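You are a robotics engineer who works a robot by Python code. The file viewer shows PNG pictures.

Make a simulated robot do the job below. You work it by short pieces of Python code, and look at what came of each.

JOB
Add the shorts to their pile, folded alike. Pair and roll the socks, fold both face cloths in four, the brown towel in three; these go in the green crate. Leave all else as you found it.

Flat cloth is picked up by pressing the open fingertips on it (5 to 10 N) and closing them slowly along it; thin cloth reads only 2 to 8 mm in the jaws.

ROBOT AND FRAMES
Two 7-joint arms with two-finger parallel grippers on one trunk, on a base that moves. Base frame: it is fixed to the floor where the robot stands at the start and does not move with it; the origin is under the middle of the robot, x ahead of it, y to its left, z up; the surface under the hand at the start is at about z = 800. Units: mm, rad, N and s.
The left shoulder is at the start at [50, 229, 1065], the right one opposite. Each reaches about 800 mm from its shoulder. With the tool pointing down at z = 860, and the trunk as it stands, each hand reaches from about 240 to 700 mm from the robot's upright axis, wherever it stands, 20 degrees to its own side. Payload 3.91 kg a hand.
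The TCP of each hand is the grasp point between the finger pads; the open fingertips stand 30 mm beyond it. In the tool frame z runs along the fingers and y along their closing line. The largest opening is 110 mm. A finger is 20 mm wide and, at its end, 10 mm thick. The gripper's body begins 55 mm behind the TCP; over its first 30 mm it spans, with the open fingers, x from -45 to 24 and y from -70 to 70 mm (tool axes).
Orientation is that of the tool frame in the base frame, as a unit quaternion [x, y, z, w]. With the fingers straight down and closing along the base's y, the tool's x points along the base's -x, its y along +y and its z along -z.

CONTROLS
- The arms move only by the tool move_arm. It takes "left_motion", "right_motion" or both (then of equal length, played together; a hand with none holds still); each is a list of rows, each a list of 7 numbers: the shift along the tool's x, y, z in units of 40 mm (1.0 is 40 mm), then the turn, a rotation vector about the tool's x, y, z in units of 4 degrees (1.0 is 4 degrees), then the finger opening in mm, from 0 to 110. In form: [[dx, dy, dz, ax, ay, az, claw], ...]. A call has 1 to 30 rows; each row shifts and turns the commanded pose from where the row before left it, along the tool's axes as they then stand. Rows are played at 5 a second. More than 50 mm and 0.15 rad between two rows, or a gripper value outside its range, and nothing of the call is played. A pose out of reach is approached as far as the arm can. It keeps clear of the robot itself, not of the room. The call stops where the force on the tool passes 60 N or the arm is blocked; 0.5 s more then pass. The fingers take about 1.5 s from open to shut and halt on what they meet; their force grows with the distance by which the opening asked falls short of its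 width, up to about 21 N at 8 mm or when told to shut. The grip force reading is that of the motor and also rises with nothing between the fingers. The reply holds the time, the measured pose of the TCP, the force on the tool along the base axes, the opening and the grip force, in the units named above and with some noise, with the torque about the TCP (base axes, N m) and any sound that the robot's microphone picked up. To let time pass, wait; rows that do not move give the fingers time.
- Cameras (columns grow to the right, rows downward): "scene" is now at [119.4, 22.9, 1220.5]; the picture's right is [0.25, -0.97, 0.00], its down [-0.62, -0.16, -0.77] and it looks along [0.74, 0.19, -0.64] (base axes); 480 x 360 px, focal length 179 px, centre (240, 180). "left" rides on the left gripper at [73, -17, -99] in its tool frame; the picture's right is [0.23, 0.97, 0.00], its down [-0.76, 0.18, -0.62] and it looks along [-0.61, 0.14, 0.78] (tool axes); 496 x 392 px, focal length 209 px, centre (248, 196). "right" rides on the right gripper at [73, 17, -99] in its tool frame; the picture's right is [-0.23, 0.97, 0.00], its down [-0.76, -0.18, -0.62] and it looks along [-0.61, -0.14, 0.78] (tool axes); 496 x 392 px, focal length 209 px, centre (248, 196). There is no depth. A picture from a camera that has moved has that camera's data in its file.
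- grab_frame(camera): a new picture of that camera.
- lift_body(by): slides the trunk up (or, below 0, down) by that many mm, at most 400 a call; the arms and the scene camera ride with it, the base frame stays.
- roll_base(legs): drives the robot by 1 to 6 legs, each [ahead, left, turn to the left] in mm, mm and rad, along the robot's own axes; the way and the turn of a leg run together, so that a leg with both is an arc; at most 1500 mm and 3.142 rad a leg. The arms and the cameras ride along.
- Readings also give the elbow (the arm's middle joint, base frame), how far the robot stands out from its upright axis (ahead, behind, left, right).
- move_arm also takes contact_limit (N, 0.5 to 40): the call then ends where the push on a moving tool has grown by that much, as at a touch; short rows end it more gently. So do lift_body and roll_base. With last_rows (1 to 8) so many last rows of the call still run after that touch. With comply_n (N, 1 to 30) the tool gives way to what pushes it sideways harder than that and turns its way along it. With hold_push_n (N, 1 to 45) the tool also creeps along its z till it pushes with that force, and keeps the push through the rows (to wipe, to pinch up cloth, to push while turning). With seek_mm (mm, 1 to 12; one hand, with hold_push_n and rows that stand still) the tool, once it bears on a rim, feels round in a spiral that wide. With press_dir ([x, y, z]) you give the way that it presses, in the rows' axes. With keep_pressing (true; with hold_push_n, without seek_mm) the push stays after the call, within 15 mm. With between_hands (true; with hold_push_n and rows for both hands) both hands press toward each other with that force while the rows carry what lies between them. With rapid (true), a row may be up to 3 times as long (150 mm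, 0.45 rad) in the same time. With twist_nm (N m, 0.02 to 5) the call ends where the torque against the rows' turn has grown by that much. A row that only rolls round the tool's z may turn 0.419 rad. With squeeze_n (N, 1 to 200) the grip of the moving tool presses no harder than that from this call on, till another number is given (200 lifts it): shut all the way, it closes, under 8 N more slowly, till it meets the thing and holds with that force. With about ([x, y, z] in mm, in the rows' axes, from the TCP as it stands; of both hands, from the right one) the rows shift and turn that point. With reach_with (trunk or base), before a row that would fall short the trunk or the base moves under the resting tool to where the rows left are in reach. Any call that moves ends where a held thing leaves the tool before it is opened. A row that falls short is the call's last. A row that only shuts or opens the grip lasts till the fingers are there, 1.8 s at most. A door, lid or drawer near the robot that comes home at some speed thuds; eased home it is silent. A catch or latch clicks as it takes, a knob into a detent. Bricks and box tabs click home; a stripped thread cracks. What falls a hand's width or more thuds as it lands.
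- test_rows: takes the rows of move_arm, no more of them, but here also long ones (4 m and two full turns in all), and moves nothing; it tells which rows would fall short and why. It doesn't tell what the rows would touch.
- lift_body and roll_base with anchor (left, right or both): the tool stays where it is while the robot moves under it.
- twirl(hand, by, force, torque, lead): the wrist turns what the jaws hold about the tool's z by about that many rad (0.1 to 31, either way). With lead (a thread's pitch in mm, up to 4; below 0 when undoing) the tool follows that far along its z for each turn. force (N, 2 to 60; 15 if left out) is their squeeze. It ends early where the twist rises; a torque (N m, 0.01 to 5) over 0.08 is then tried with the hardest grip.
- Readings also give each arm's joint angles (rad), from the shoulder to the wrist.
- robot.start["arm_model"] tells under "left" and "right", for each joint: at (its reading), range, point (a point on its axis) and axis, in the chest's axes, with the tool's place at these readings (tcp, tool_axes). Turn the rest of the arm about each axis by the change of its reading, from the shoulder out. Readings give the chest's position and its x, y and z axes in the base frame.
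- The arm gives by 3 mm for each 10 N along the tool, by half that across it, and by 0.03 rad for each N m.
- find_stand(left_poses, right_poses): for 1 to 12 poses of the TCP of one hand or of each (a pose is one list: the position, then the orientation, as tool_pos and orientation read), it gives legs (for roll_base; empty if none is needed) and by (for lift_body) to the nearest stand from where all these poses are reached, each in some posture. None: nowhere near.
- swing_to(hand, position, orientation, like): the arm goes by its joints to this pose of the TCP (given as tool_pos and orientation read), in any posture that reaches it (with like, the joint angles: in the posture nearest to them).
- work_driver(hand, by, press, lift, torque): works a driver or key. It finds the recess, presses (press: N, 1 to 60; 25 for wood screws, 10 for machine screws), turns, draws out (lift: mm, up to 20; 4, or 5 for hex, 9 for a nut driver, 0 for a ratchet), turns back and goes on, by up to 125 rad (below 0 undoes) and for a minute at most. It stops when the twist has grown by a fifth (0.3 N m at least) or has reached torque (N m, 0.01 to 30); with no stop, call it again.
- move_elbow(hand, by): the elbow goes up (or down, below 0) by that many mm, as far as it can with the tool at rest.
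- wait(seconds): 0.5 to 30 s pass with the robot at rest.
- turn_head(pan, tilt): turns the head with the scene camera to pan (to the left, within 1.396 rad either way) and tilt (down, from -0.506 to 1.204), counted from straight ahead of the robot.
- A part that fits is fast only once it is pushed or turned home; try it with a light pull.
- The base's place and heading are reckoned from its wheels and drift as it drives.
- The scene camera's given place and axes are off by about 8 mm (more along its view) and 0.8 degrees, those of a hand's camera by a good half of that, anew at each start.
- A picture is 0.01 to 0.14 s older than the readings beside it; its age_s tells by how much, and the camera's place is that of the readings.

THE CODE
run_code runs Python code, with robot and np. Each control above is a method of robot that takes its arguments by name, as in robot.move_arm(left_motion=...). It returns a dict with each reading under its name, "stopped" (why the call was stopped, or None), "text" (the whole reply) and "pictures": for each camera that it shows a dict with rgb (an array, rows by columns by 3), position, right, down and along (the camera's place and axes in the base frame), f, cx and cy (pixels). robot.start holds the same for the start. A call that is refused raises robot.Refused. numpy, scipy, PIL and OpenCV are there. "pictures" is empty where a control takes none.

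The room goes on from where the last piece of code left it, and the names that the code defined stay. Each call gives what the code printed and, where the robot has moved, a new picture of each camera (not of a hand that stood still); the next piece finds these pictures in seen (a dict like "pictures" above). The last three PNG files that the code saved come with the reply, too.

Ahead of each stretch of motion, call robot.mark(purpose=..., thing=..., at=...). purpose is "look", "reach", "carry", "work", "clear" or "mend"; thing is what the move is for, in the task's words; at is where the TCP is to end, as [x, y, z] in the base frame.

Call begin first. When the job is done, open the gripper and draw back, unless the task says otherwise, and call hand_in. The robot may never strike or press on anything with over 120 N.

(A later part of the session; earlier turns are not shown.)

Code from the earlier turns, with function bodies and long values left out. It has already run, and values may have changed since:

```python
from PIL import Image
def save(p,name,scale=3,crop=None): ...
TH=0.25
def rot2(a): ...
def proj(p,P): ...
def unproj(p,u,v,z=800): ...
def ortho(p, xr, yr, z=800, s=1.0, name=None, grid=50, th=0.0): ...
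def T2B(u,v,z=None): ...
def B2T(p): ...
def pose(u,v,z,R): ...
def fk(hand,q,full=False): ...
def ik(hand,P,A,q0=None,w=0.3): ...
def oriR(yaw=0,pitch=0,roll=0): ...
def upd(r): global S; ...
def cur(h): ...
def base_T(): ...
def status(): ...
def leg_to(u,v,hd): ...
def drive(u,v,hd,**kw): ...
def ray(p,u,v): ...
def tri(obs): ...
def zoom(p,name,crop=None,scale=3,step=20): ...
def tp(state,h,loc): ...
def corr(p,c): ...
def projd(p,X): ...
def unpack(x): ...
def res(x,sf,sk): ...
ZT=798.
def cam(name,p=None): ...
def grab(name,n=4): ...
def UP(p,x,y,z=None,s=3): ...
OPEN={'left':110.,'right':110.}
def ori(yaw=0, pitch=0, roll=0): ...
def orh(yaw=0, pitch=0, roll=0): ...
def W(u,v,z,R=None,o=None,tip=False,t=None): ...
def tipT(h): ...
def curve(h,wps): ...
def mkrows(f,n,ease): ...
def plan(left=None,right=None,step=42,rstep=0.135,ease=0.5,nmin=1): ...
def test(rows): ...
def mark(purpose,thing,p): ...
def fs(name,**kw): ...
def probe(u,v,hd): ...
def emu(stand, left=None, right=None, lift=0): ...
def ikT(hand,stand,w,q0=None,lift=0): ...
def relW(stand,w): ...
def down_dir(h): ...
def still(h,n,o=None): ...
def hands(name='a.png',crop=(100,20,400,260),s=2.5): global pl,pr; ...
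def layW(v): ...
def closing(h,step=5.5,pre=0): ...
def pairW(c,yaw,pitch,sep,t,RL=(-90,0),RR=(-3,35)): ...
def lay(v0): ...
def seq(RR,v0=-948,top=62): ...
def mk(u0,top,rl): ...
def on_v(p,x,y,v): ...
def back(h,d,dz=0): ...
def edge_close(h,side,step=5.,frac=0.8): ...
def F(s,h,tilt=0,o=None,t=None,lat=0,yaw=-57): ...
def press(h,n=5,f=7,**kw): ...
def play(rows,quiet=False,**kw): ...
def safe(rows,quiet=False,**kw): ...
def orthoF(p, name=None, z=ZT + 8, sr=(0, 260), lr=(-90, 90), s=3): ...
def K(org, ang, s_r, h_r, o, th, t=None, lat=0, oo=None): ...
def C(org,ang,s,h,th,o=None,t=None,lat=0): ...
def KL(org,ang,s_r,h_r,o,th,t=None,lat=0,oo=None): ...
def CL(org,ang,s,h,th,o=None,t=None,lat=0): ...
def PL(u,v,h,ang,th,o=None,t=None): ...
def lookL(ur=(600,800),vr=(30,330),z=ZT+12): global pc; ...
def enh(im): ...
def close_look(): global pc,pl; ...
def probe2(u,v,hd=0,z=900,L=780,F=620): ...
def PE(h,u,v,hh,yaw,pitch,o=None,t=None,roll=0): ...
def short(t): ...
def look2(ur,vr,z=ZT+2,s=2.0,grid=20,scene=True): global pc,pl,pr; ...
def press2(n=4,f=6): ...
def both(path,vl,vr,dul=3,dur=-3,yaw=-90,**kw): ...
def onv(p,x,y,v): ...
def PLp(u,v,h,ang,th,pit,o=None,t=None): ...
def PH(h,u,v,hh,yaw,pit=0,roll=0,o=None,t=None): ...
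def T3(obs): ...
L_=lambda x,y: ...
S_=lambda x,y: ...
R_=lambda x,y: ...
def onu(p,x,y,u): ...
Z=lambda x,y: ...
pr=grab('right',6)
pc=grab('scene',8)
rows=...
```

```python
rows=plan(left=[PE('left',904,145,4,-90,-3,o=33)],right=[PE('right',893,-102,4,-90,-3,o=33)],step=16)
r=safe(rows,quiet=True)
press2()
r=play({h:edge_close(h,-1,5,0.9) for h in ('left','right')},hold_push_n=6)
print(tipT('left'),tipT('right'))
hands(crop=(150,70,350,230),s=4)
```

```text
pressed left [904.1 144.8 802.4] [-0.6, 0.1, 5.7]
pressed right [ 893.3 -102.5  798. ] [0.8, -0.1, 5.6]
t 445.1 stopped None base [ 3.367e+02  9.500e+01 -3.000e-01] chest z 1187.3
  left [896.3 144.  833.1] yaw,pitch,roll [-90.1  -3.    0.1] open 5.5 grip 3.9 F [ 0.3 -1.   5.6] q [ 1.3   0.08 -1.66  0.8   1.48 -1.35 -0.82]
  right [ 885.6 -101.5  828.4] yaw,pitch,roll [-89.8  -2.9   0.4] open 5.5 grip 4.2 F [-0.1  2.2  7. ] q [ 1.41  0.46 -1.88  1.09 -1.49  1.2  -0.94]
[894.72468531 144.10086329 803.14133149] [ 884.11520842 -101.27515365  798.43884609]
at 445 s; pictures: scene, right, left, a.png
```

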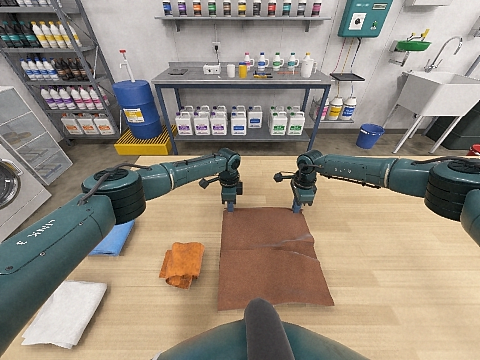

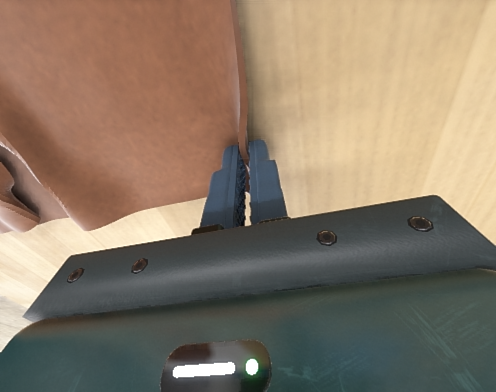

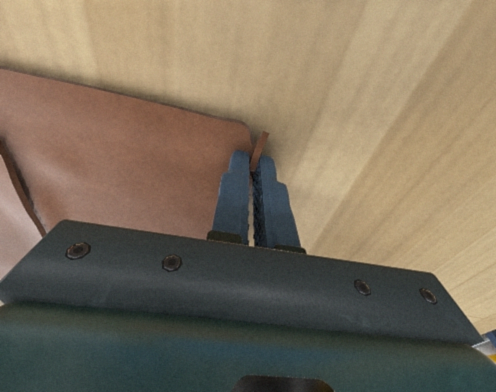

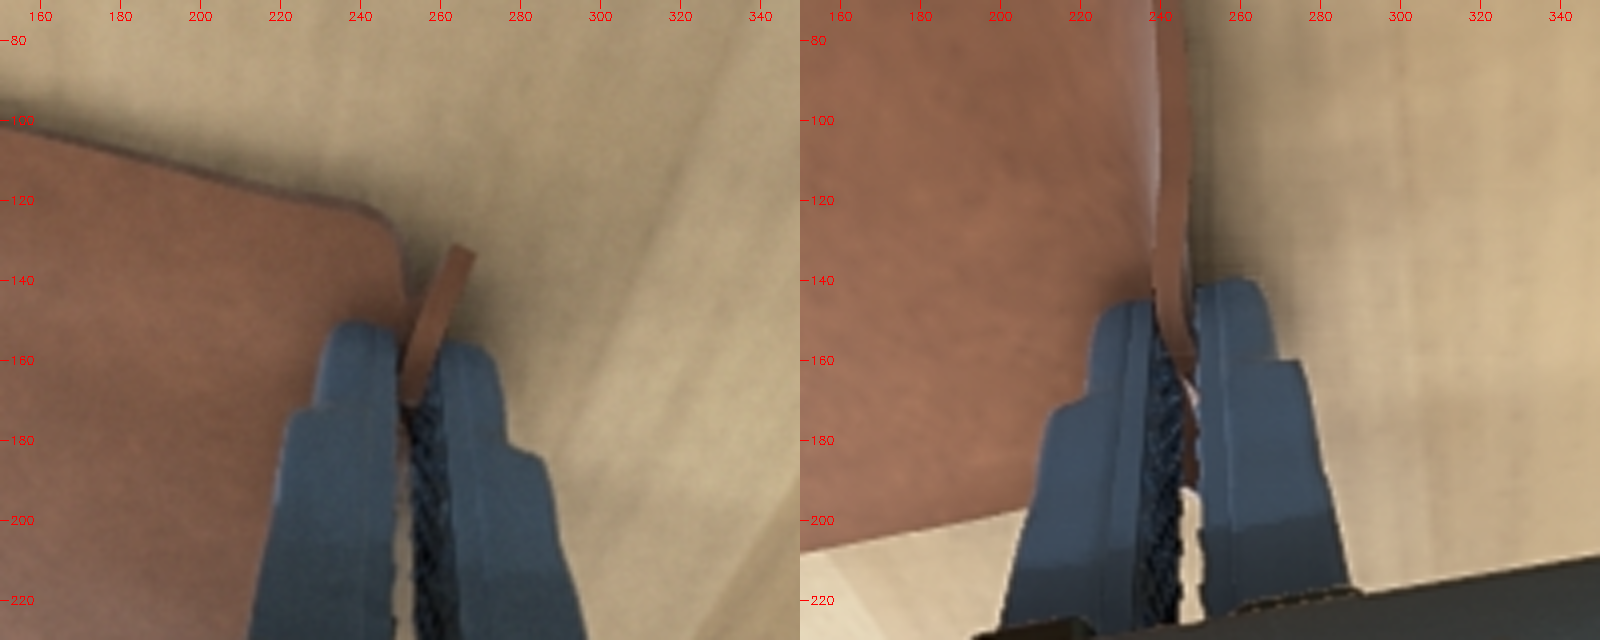

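```python
mark('mend','brown towel: hang it out',(890,144,ZT+550))
P=[(892,35,0,0.1),(895,200,22,0.45),(912,380,44,0.76),(915,525,55,1.0)]
rows=plan(left=[PE('left',u+3,144,h,-90,p,o=0,t=t) for u,h,p,t in P],right=[PE('right',u-4,-102,h,-90,p,o=0,t=t) for u,h,p,t in P],step=32,rstep=0.1,ease=0.6)
for h in rows: rows[h]=still(h,2,0.)+rows[h]
print(len(rows['left']))
r=safe(rows,squeeze_n=21)
pl=grab('left',3); pr=grab('right',3); pc=grab('scene',6)
Image.fromarray(np.hstack([zoom(pl,None,(0,0,340,260),2.6),zoom(pr,None,(0,0,340,260),2.6)])).save('a.png')
Image.fromarray(enh(zoom(pc,None,(170,10,370,220),5))).save('b.png')
```

```text
26
t 450.8 stopped None base [ 3.367e+02  9.500e+01 -3.000e-01] chest z 1187.6
  left [ 893.5  144.5 1340.8] yaw,pitch,roll [-90.   54.8   0.2] open 5.3 grip 2.1 F [ 0.5  1.5 -0.5] q [ 2.11  0.34 -1.43  1.49  1.18 -1.54 -0.44]
  right [ 887.2  -98.4 1337. ] yaw,pitch,roll [-89.7  54.8  -0.3] open 2.9 grip 21.1 F [ 0.4  0.3 -0.4] q [ 2.24  0.74 -1.61  1.68 -1.81  1.37 -0.6 ]
at 451 s; pictures: scene, right, left, a.png, b.png
```

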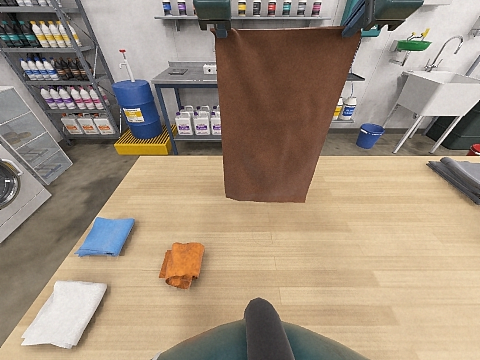

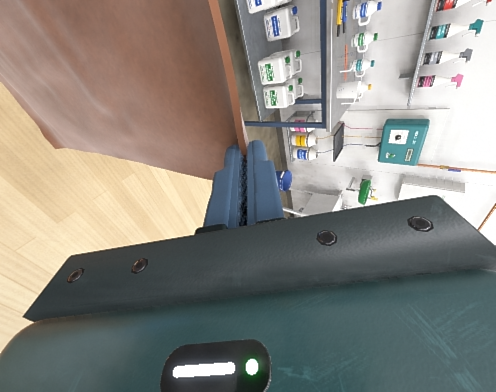

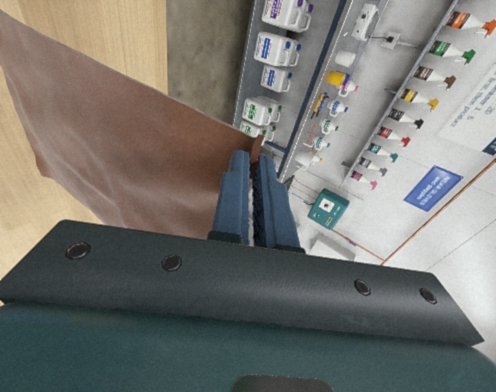

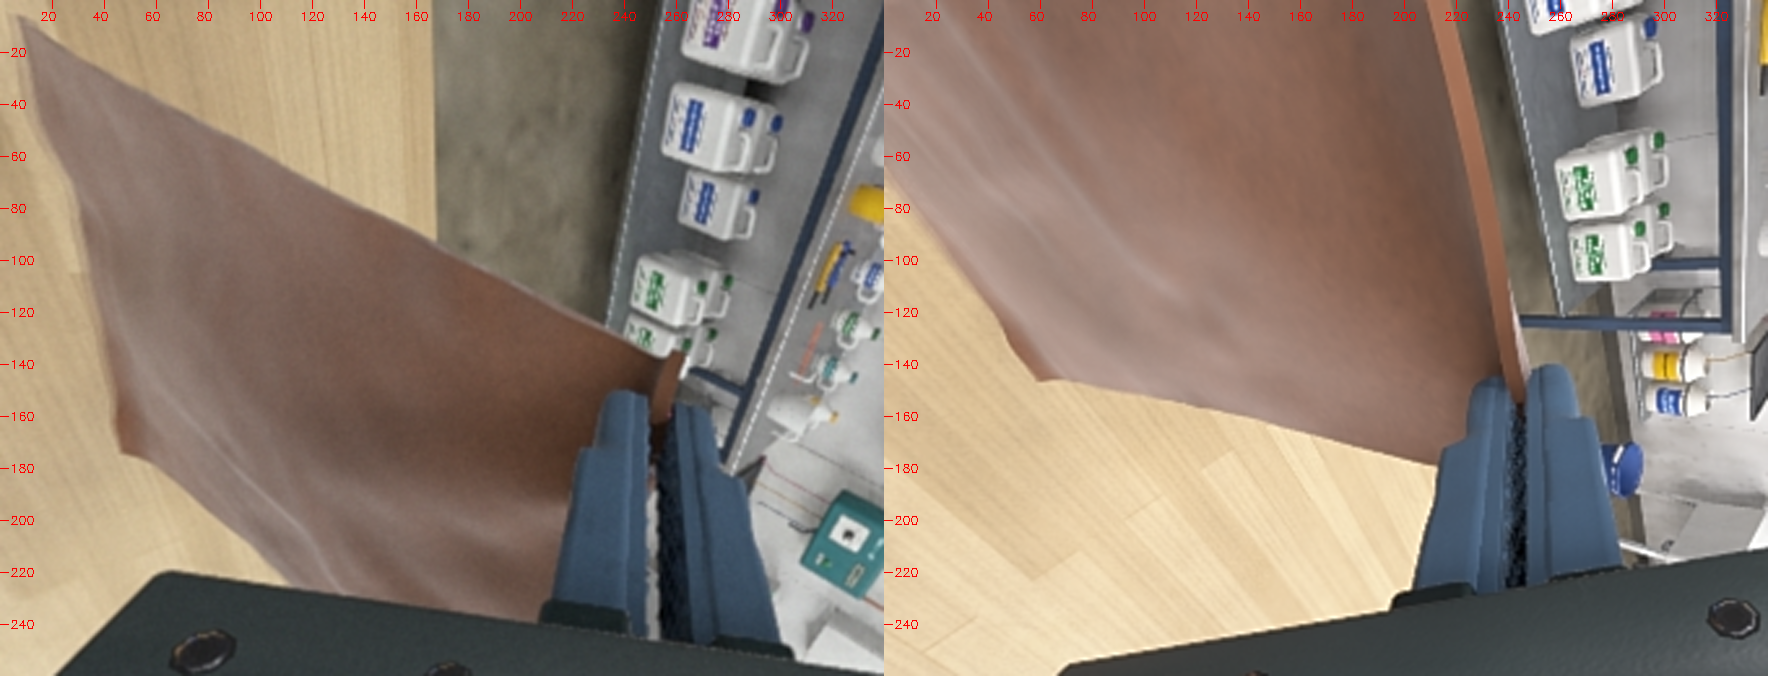

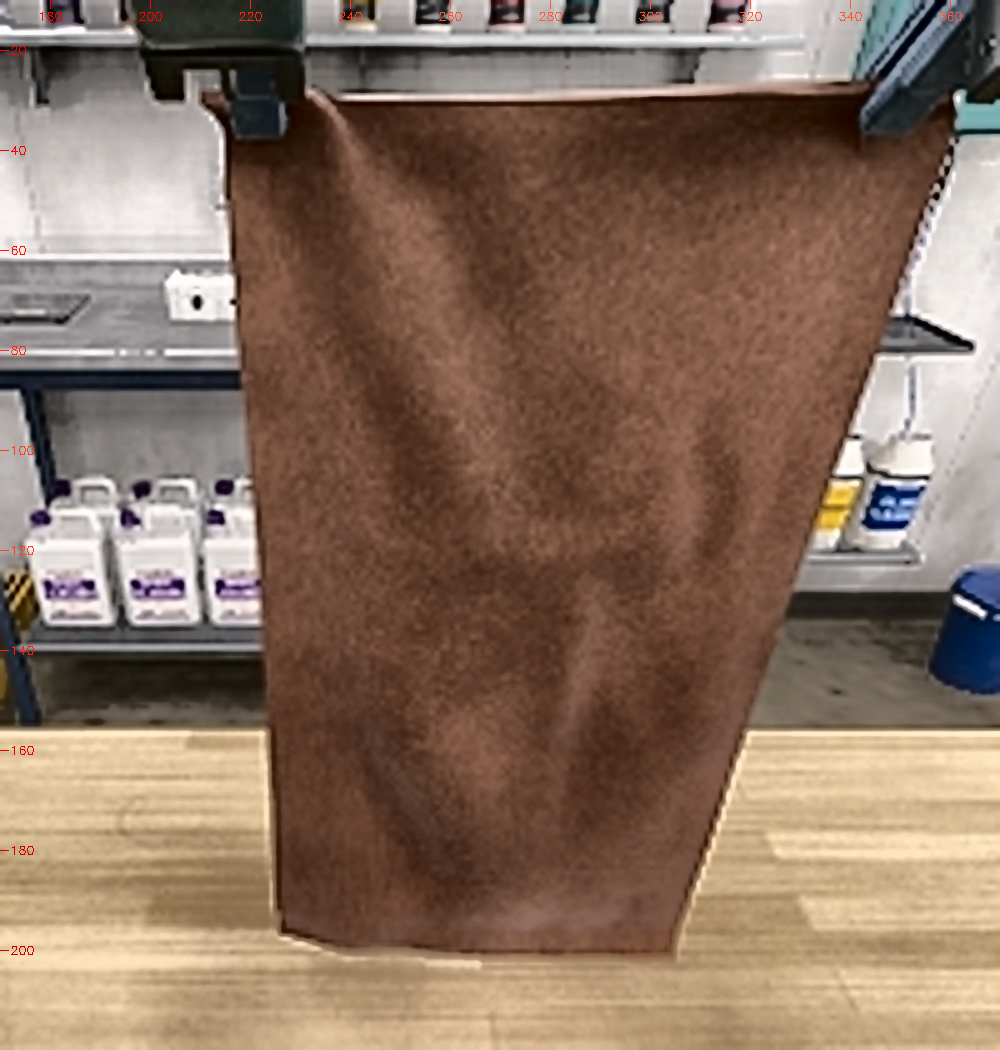

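```python
print('BL',T3([(pc,*Z(280,935)),(pl,7,5)])); print('BR',T3([(pc,*Z(676,956)),(pr,59,146)]))
for q in [(280,935),(480,953),(676,956)]: print(onu(pc,*Z(*q),908))
```

```text
BL (array([952. , 164.2,   2.9]), [(np.float64(-0.2), np.float64(0.1)), (np.float64(0.5), np.float64(0.8))])
BR (array([ 900.6, -134.4,   38.5]), [(np.float64(-0.1), np.float64(-0.0)), (np.float64(0.0), np.float64(0.2))])
[908.  158.2  51.6]
[908.    9.   32.5]
[ 908.  -138.8   29.9]
at 451 s; pictures: none, as the robot has not moved
```

```python
mark('work','brown towel: lay it flat',(710,144,ZT+315))
P=[(920,476,53,0.17),(868,452,46,0.38),(795,372,32,0.69),(715,286,16,1.0)]
rows=plan(left=[PE('left',u+2,144,h,-90,p,o=0,t=t) for u,h,p,t in P],right=[PE('right',u-2,-102,h,-90,p,o=0,t=t) for u,h,p,t in P],step=20,rstep=0.1,ease=0.4)
print(len(rows['left']))
r=safe(rows,squeeze_n=200)
look2((660,1000),(-200,220),z=ZT+3,s=1.45)
Image.fromarray(np.hstack([zoom(pl,None,(100,0,496,260),2.3),zoom(pr,None,(100,0,496,260),2.3)])).save('a.png')
```

```text
22
t 456.0 stopped None base [ 3.367e+02  9.500e+01 -3.000e-01] chest z 1187.2
  left [ 709.7  143.2 1115.2] yaw,pitch,roll [-90.1  16.3  -0.2] open 5.1 grip 2.3 F [ 0.6 -0.5 -0.4] q [ 1.82  0.46 -1.44  2.08  1.6  -1.69  0.05]
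  right [ 704.9 -102.4 1111.3] yaw,pitch,roll [-90.   16.5  -0. ] open 2.9 grip 21.1 F [ 0.2  1.4 -0.1] q [ 2.07  1.   -1.71  2.28 -1.45  1.52 -0.3 ]
at 456 s; pictures: scene, right, left, o1.png, a.png
```

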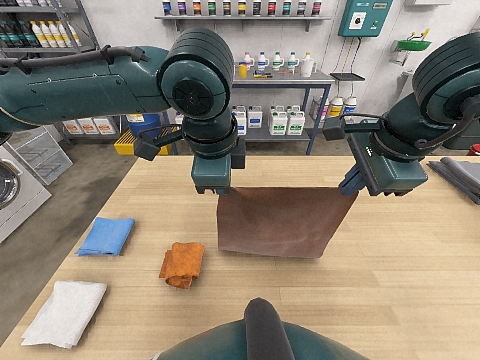

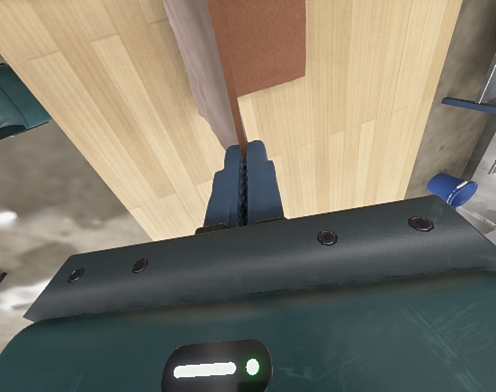

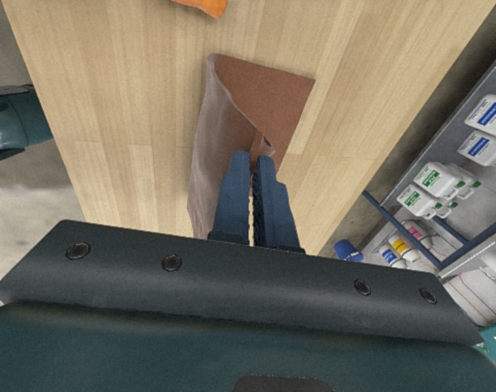

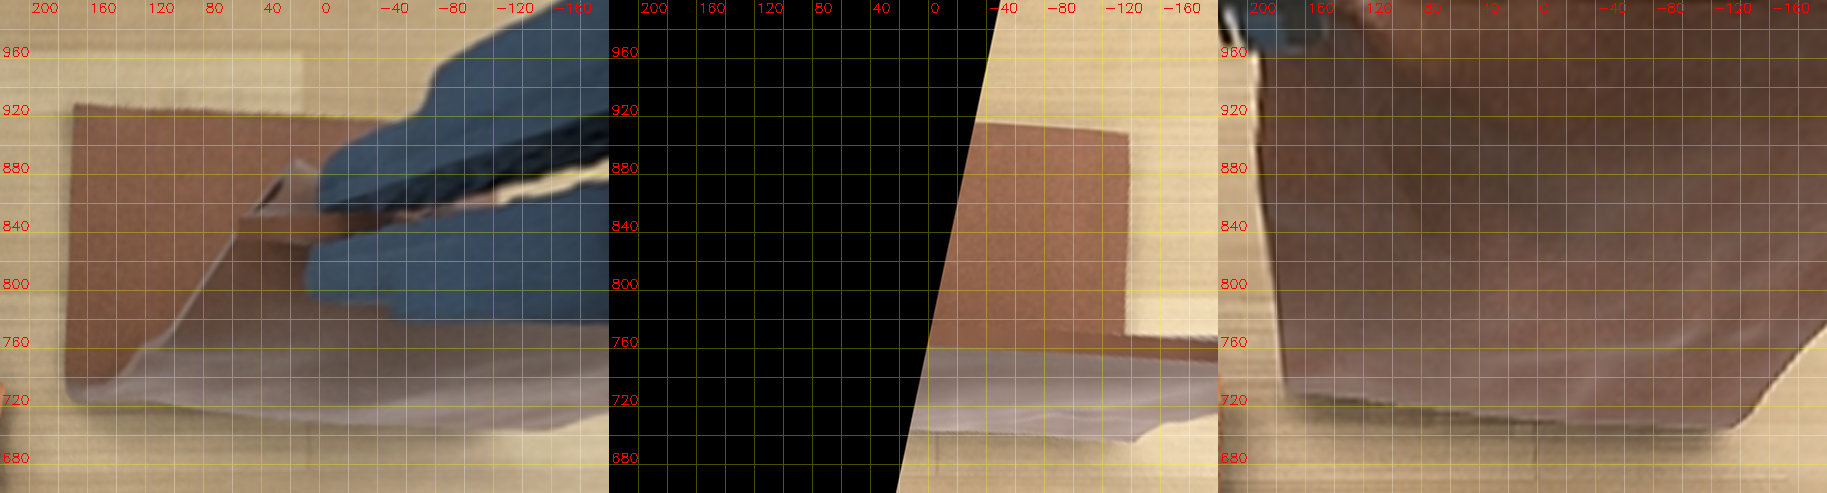

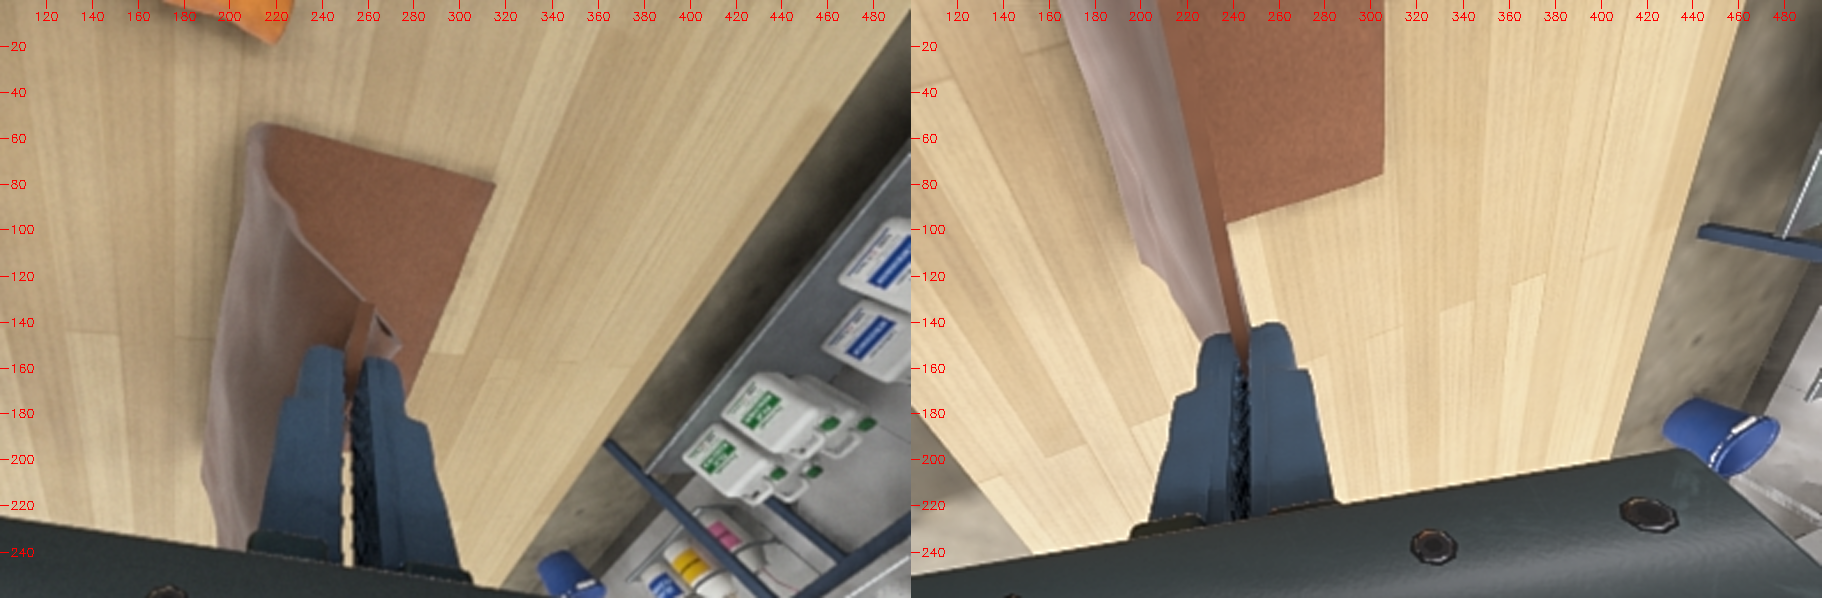

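```python
mark('work','brown towel: fold in three',(705,146,ZT+90))
P=[(652,216,-2,3,0.32),(603,144,-18,5,0.64),(626,108,-28,4,0.8),(672,66,-40,2,1.0)]
rows=plan(left=[PE('left',u+10,144+dv,h,-92.5,p,o=0,t=t) for u,h,p,dv,t in P],right=[PE('right',u-8,-102+dv,h,-92.5,p,o=0,t=t) for u,h,p,dv,t in P],step=20,rstep=0.1,ease=0.4)
print(len(rows['left']))
r=safe(rows)
look2((540,960),(-200,220),z=ZT+5,s=1.45)
Image.fromarray(np.hstack([zoom(pl,None,(100,0,400,260),2.9),zoom(pr,None,(100,0,400,260),2.9)])).save('a.png')
```

```text
18
t 460.7 stopped None base [336.6  95.   -0.5] chest z 1189.9
  left [700.7 146.7 891.2] yaw,pitch,roll [-92.3 -40.1  -0.1] open 3.1 grip 21.6 F [ 1.1 -1.7  0.6] q [ 1.27  0.31 -1.62  1.38  1.93 -1.71 -0.53]
  right [682.  -99.6 887.6] yaw,pitch,roll [-92.7 -39.9   0.5] open 2.9 grip 21.1 F [-0.   1.   0.3] q [ 1.5   0.67 -1.97  1.61 -1.09  1.57 -0.68]
at 461 s; pictures: scene, right, left, o1.png, a.png
```

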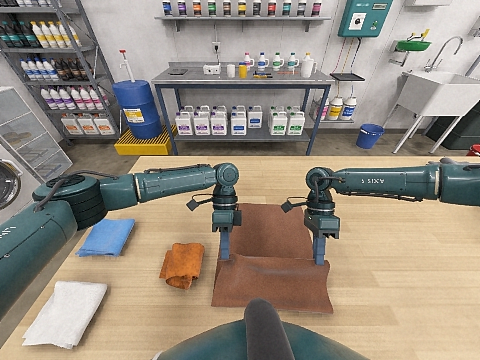

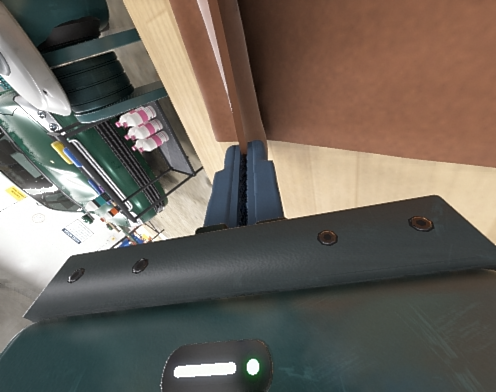

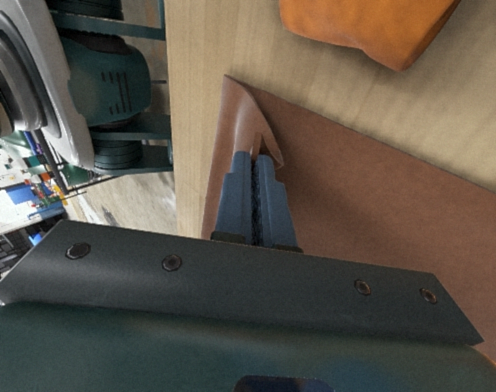

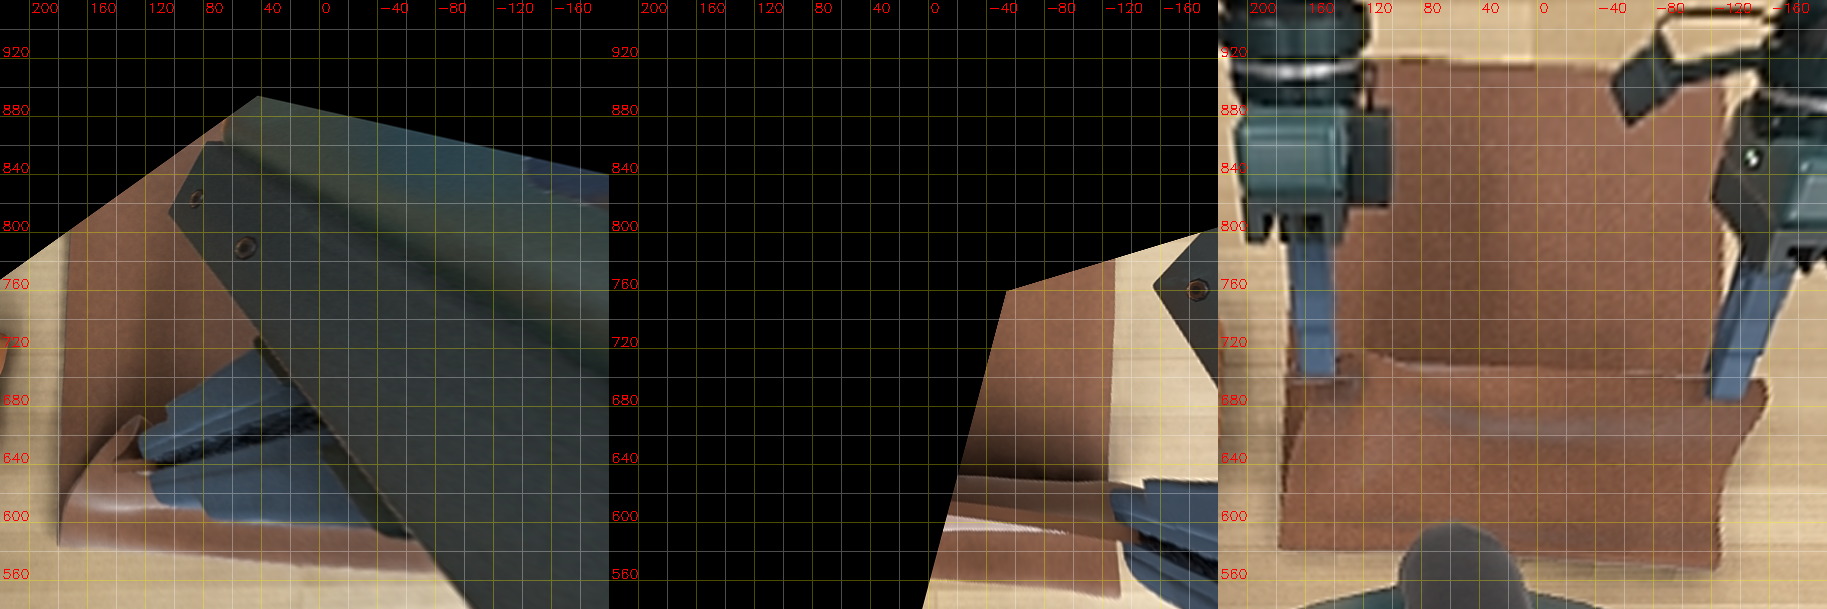

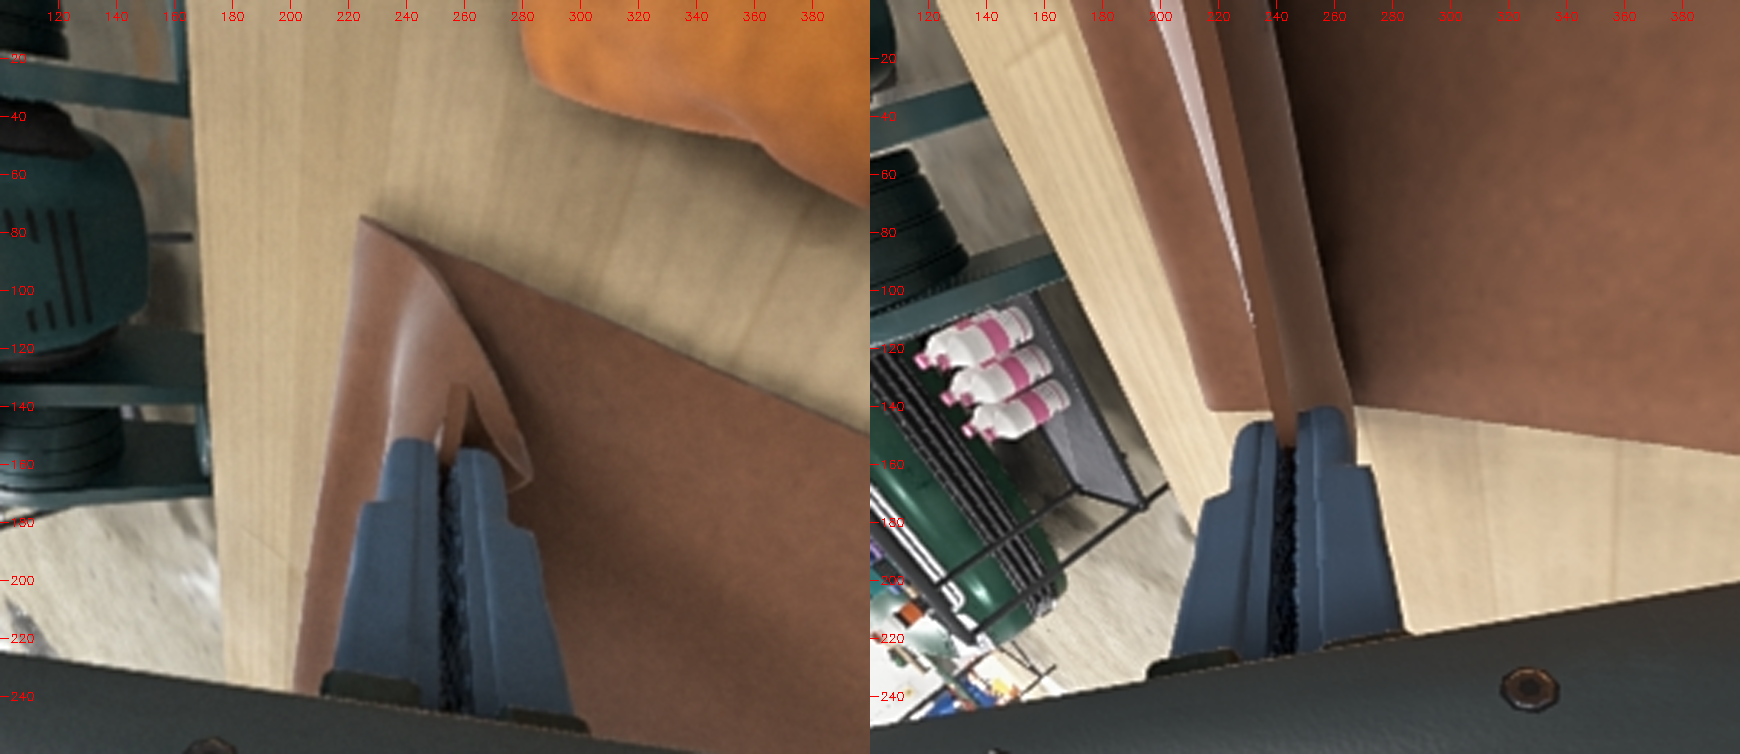

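```python
pl=grab('left',10); pc=grab('scene',12)
a=enh(zoom(pl,None,(200,60,320,200),7)); b=enh(zoom(pc,None,(200,235,260,305),14))
Image.fromarray(np.hstack([a,b])).save('a.png')
print(tipT('left'),tipT('right'))
```

```text
[681.37183597 146.67163349 868.23852827] [662.71657603 -99.37278279 864.58220463]
at 461 s; pictures: a.png
```

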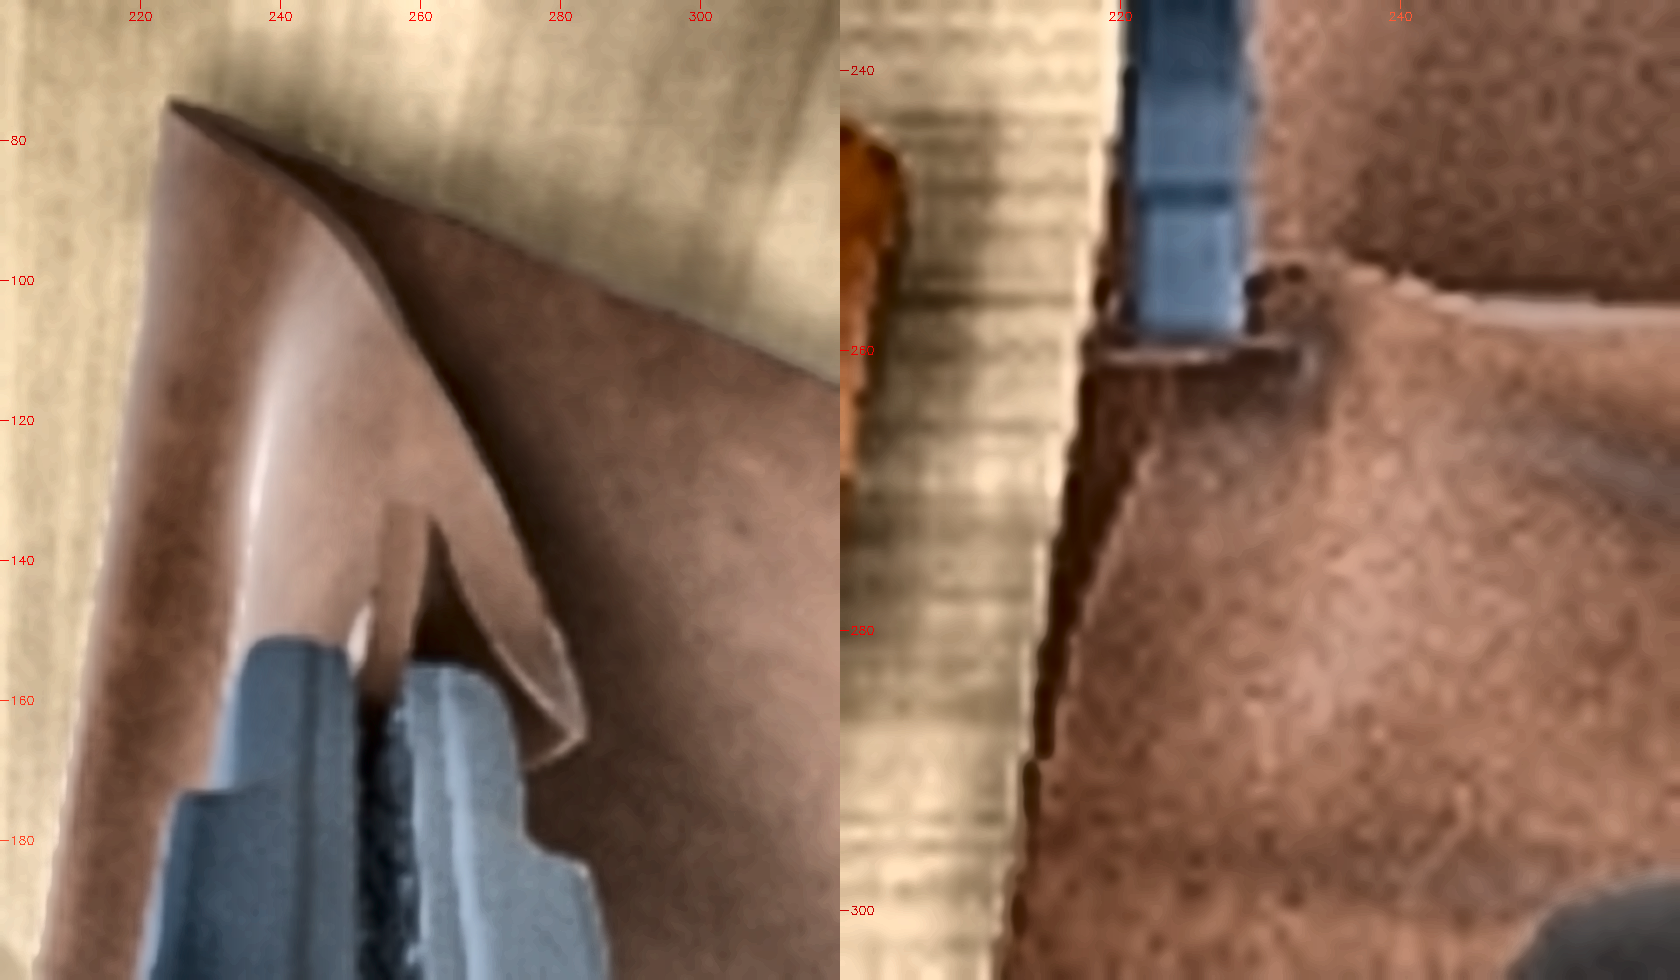

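```python
rows=plan(left=[PE('left',706,146,44,-92.5,-46,o=0,t=0.55),PE('left',724,146,20,-92.5,-48,o=0,t=1)],right=[PE('right',688,-100,42,-92.5,-46,o=0,t=0.55),PE('right',706,-101,18,-92.5,-48,o=0,t=1)],step=12,rstep=0.1)
r=safe(rows)
look2((540,960),(-200,220),z=ZT+6,s=1.45)
pl=grab('left',10); pc=grab('scene',12)
a=enh(zoom(pl,None,(170,50,320,200),6.5)); b=enh(zoom(pc,None,(200,230,260,300),14))
Image.fromarray(np.hstack([a,b[:975]])).save('a.png')
```

```text
t 462.8 stopped None base [ 3.367e+02  9.500e+01 -3.000e-01] chest z 1189.9
  left [745.6 145.9 841.7] yaw,pitch,roll [-92.2 -47.7   0. ] open 3.1 grip 20.8 F [ 1.1 -2.9  0.8] q [ 1.18  0.09 -1.64  0.81  1.92 -1.85 -0.85]
  right [ 728.5 -101.3  835.3] yaw,pitch,roll [-92.8 -48.1  -0.5] open 2.9 grip 21.2 F [-0.5  1.7  0.7] q [ 1.34  0.44 -1.97  1.11 -1.04  1.72 -0.93]
at 463 s; pictures: scene, right, left, o1.png, a.png
```

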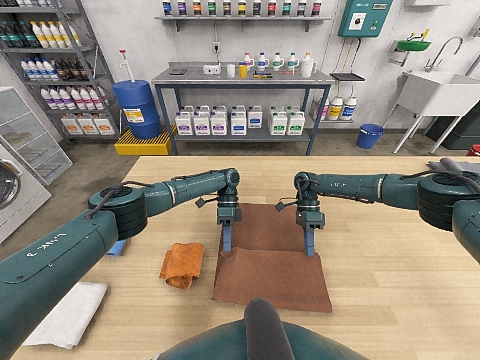

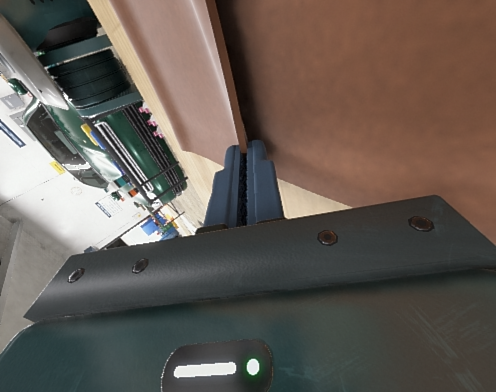

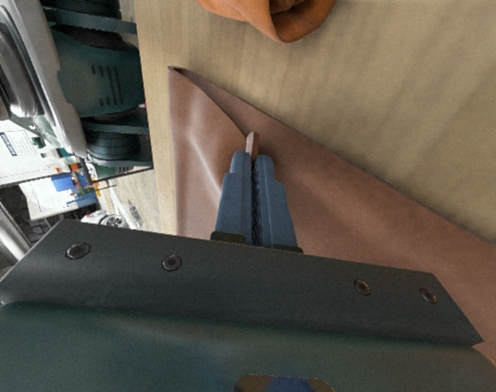

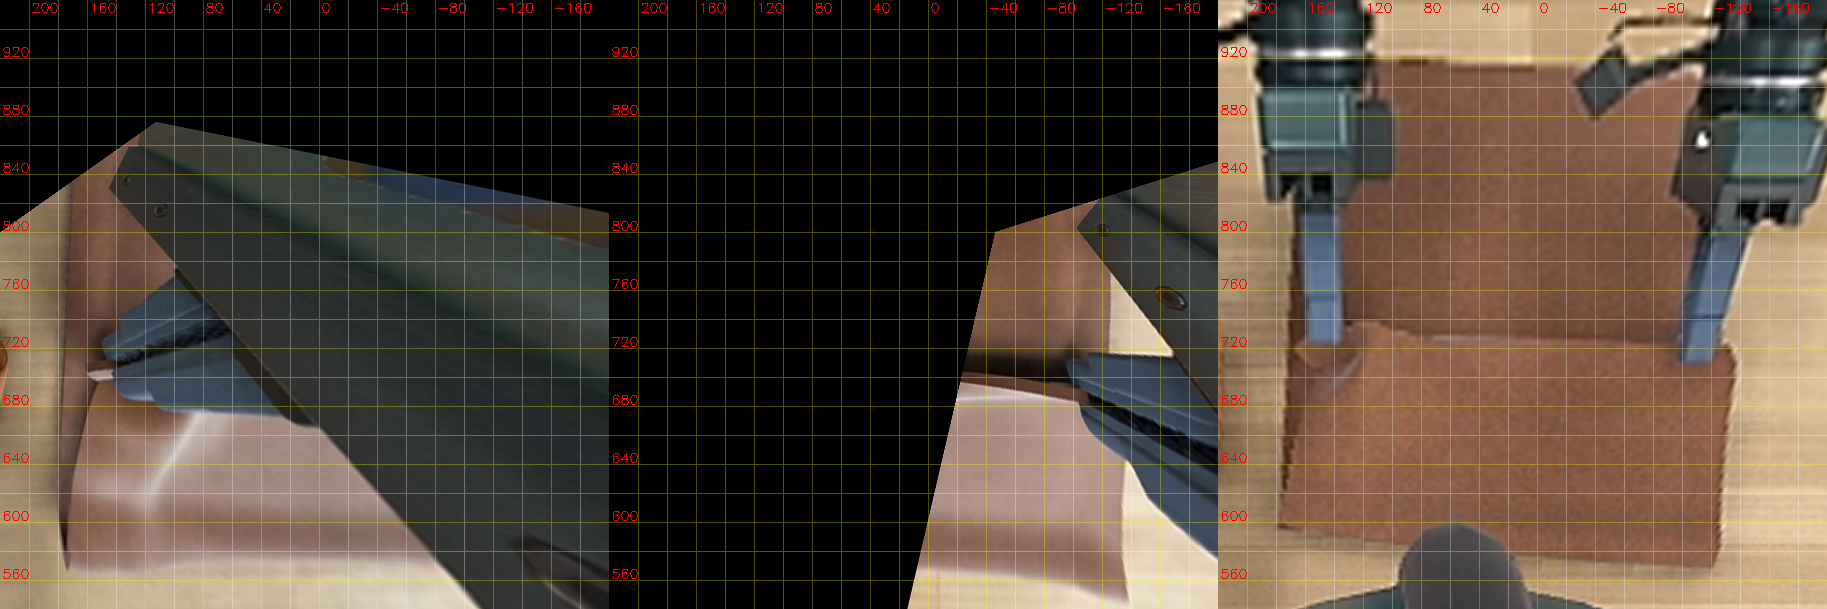

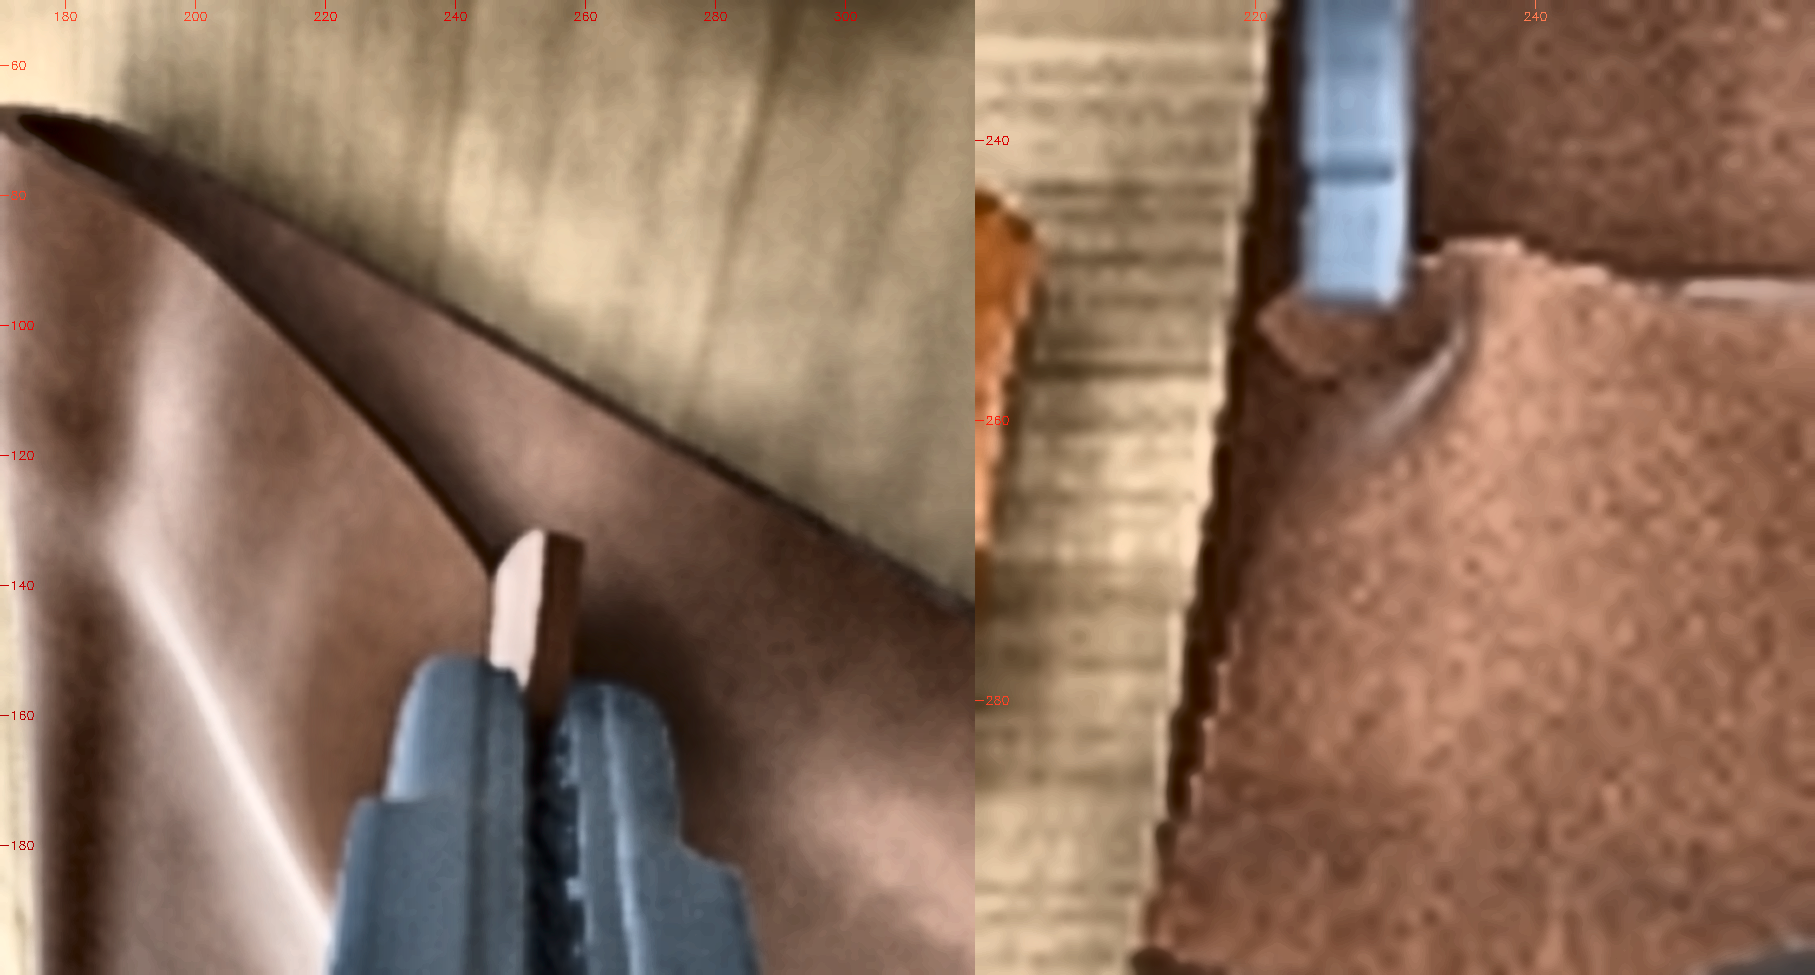

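```python
mark('clear','brown towel',(770,146,ZT+66))
rows=plan(left=[PE('left',716,146,27,-92.5,-47,o=22,t=0.35),PE('left',734,146,32,-92.5,-46,o=30,t=0.68),PE('left',752,146,46,-92.5,-38,o=33,t=1)],
          right=[PE('right',701,-101,24,-92.5,-47,o=22,t=0.35),PE('right',724,-101,30,-92.5,-46,o=30,t=0.68),PE('right',746,-101,46,-92.5,-38,o=33,t=1)],step=9,rstep=0.12,ease=0.15)
print(len(rows['left']))
r=safe(rows)
look2((540,960),(-200,220),z=ZT+6,s=1.45)
pl=grab('left',10); pc=grab('scene',12)
a=enh(zoom(pl,None,(150,30,320,200),5.7)); b=enh(zoom(pc,None,(200,220,345,325),7))
Image.fromarray(a).save('a.png'); Image.fromarray(b).save('b.png')
```

```text
11
t 465.8 stopped None base [ 3.367e+02  9.500e+01 -3.000e-01] chest z 1187.2
  left [771.3 146.4 870.5] yaw,pitch,roll [-92.9 -38.6  -0.2] open 33.0 grip 0.0 F [ 1.  -0.8 -0.1] q [ 1.29  0.14 -1.65  0.94  1.91 -1.77 -0.8 ]
  right [ 764.5 -101.   867.2] yaw,pitch,roll [-92.2 -38.2   0. ] open 33.9 grip 0.0 F [-0.4 -0.1  0.3] q [ 1.44  0.48 -1.94  1.18 -1.1   1.66 -0.9 ]
at 466 s; pictures: scene, right, left, o1.png, a.png, b.png
```

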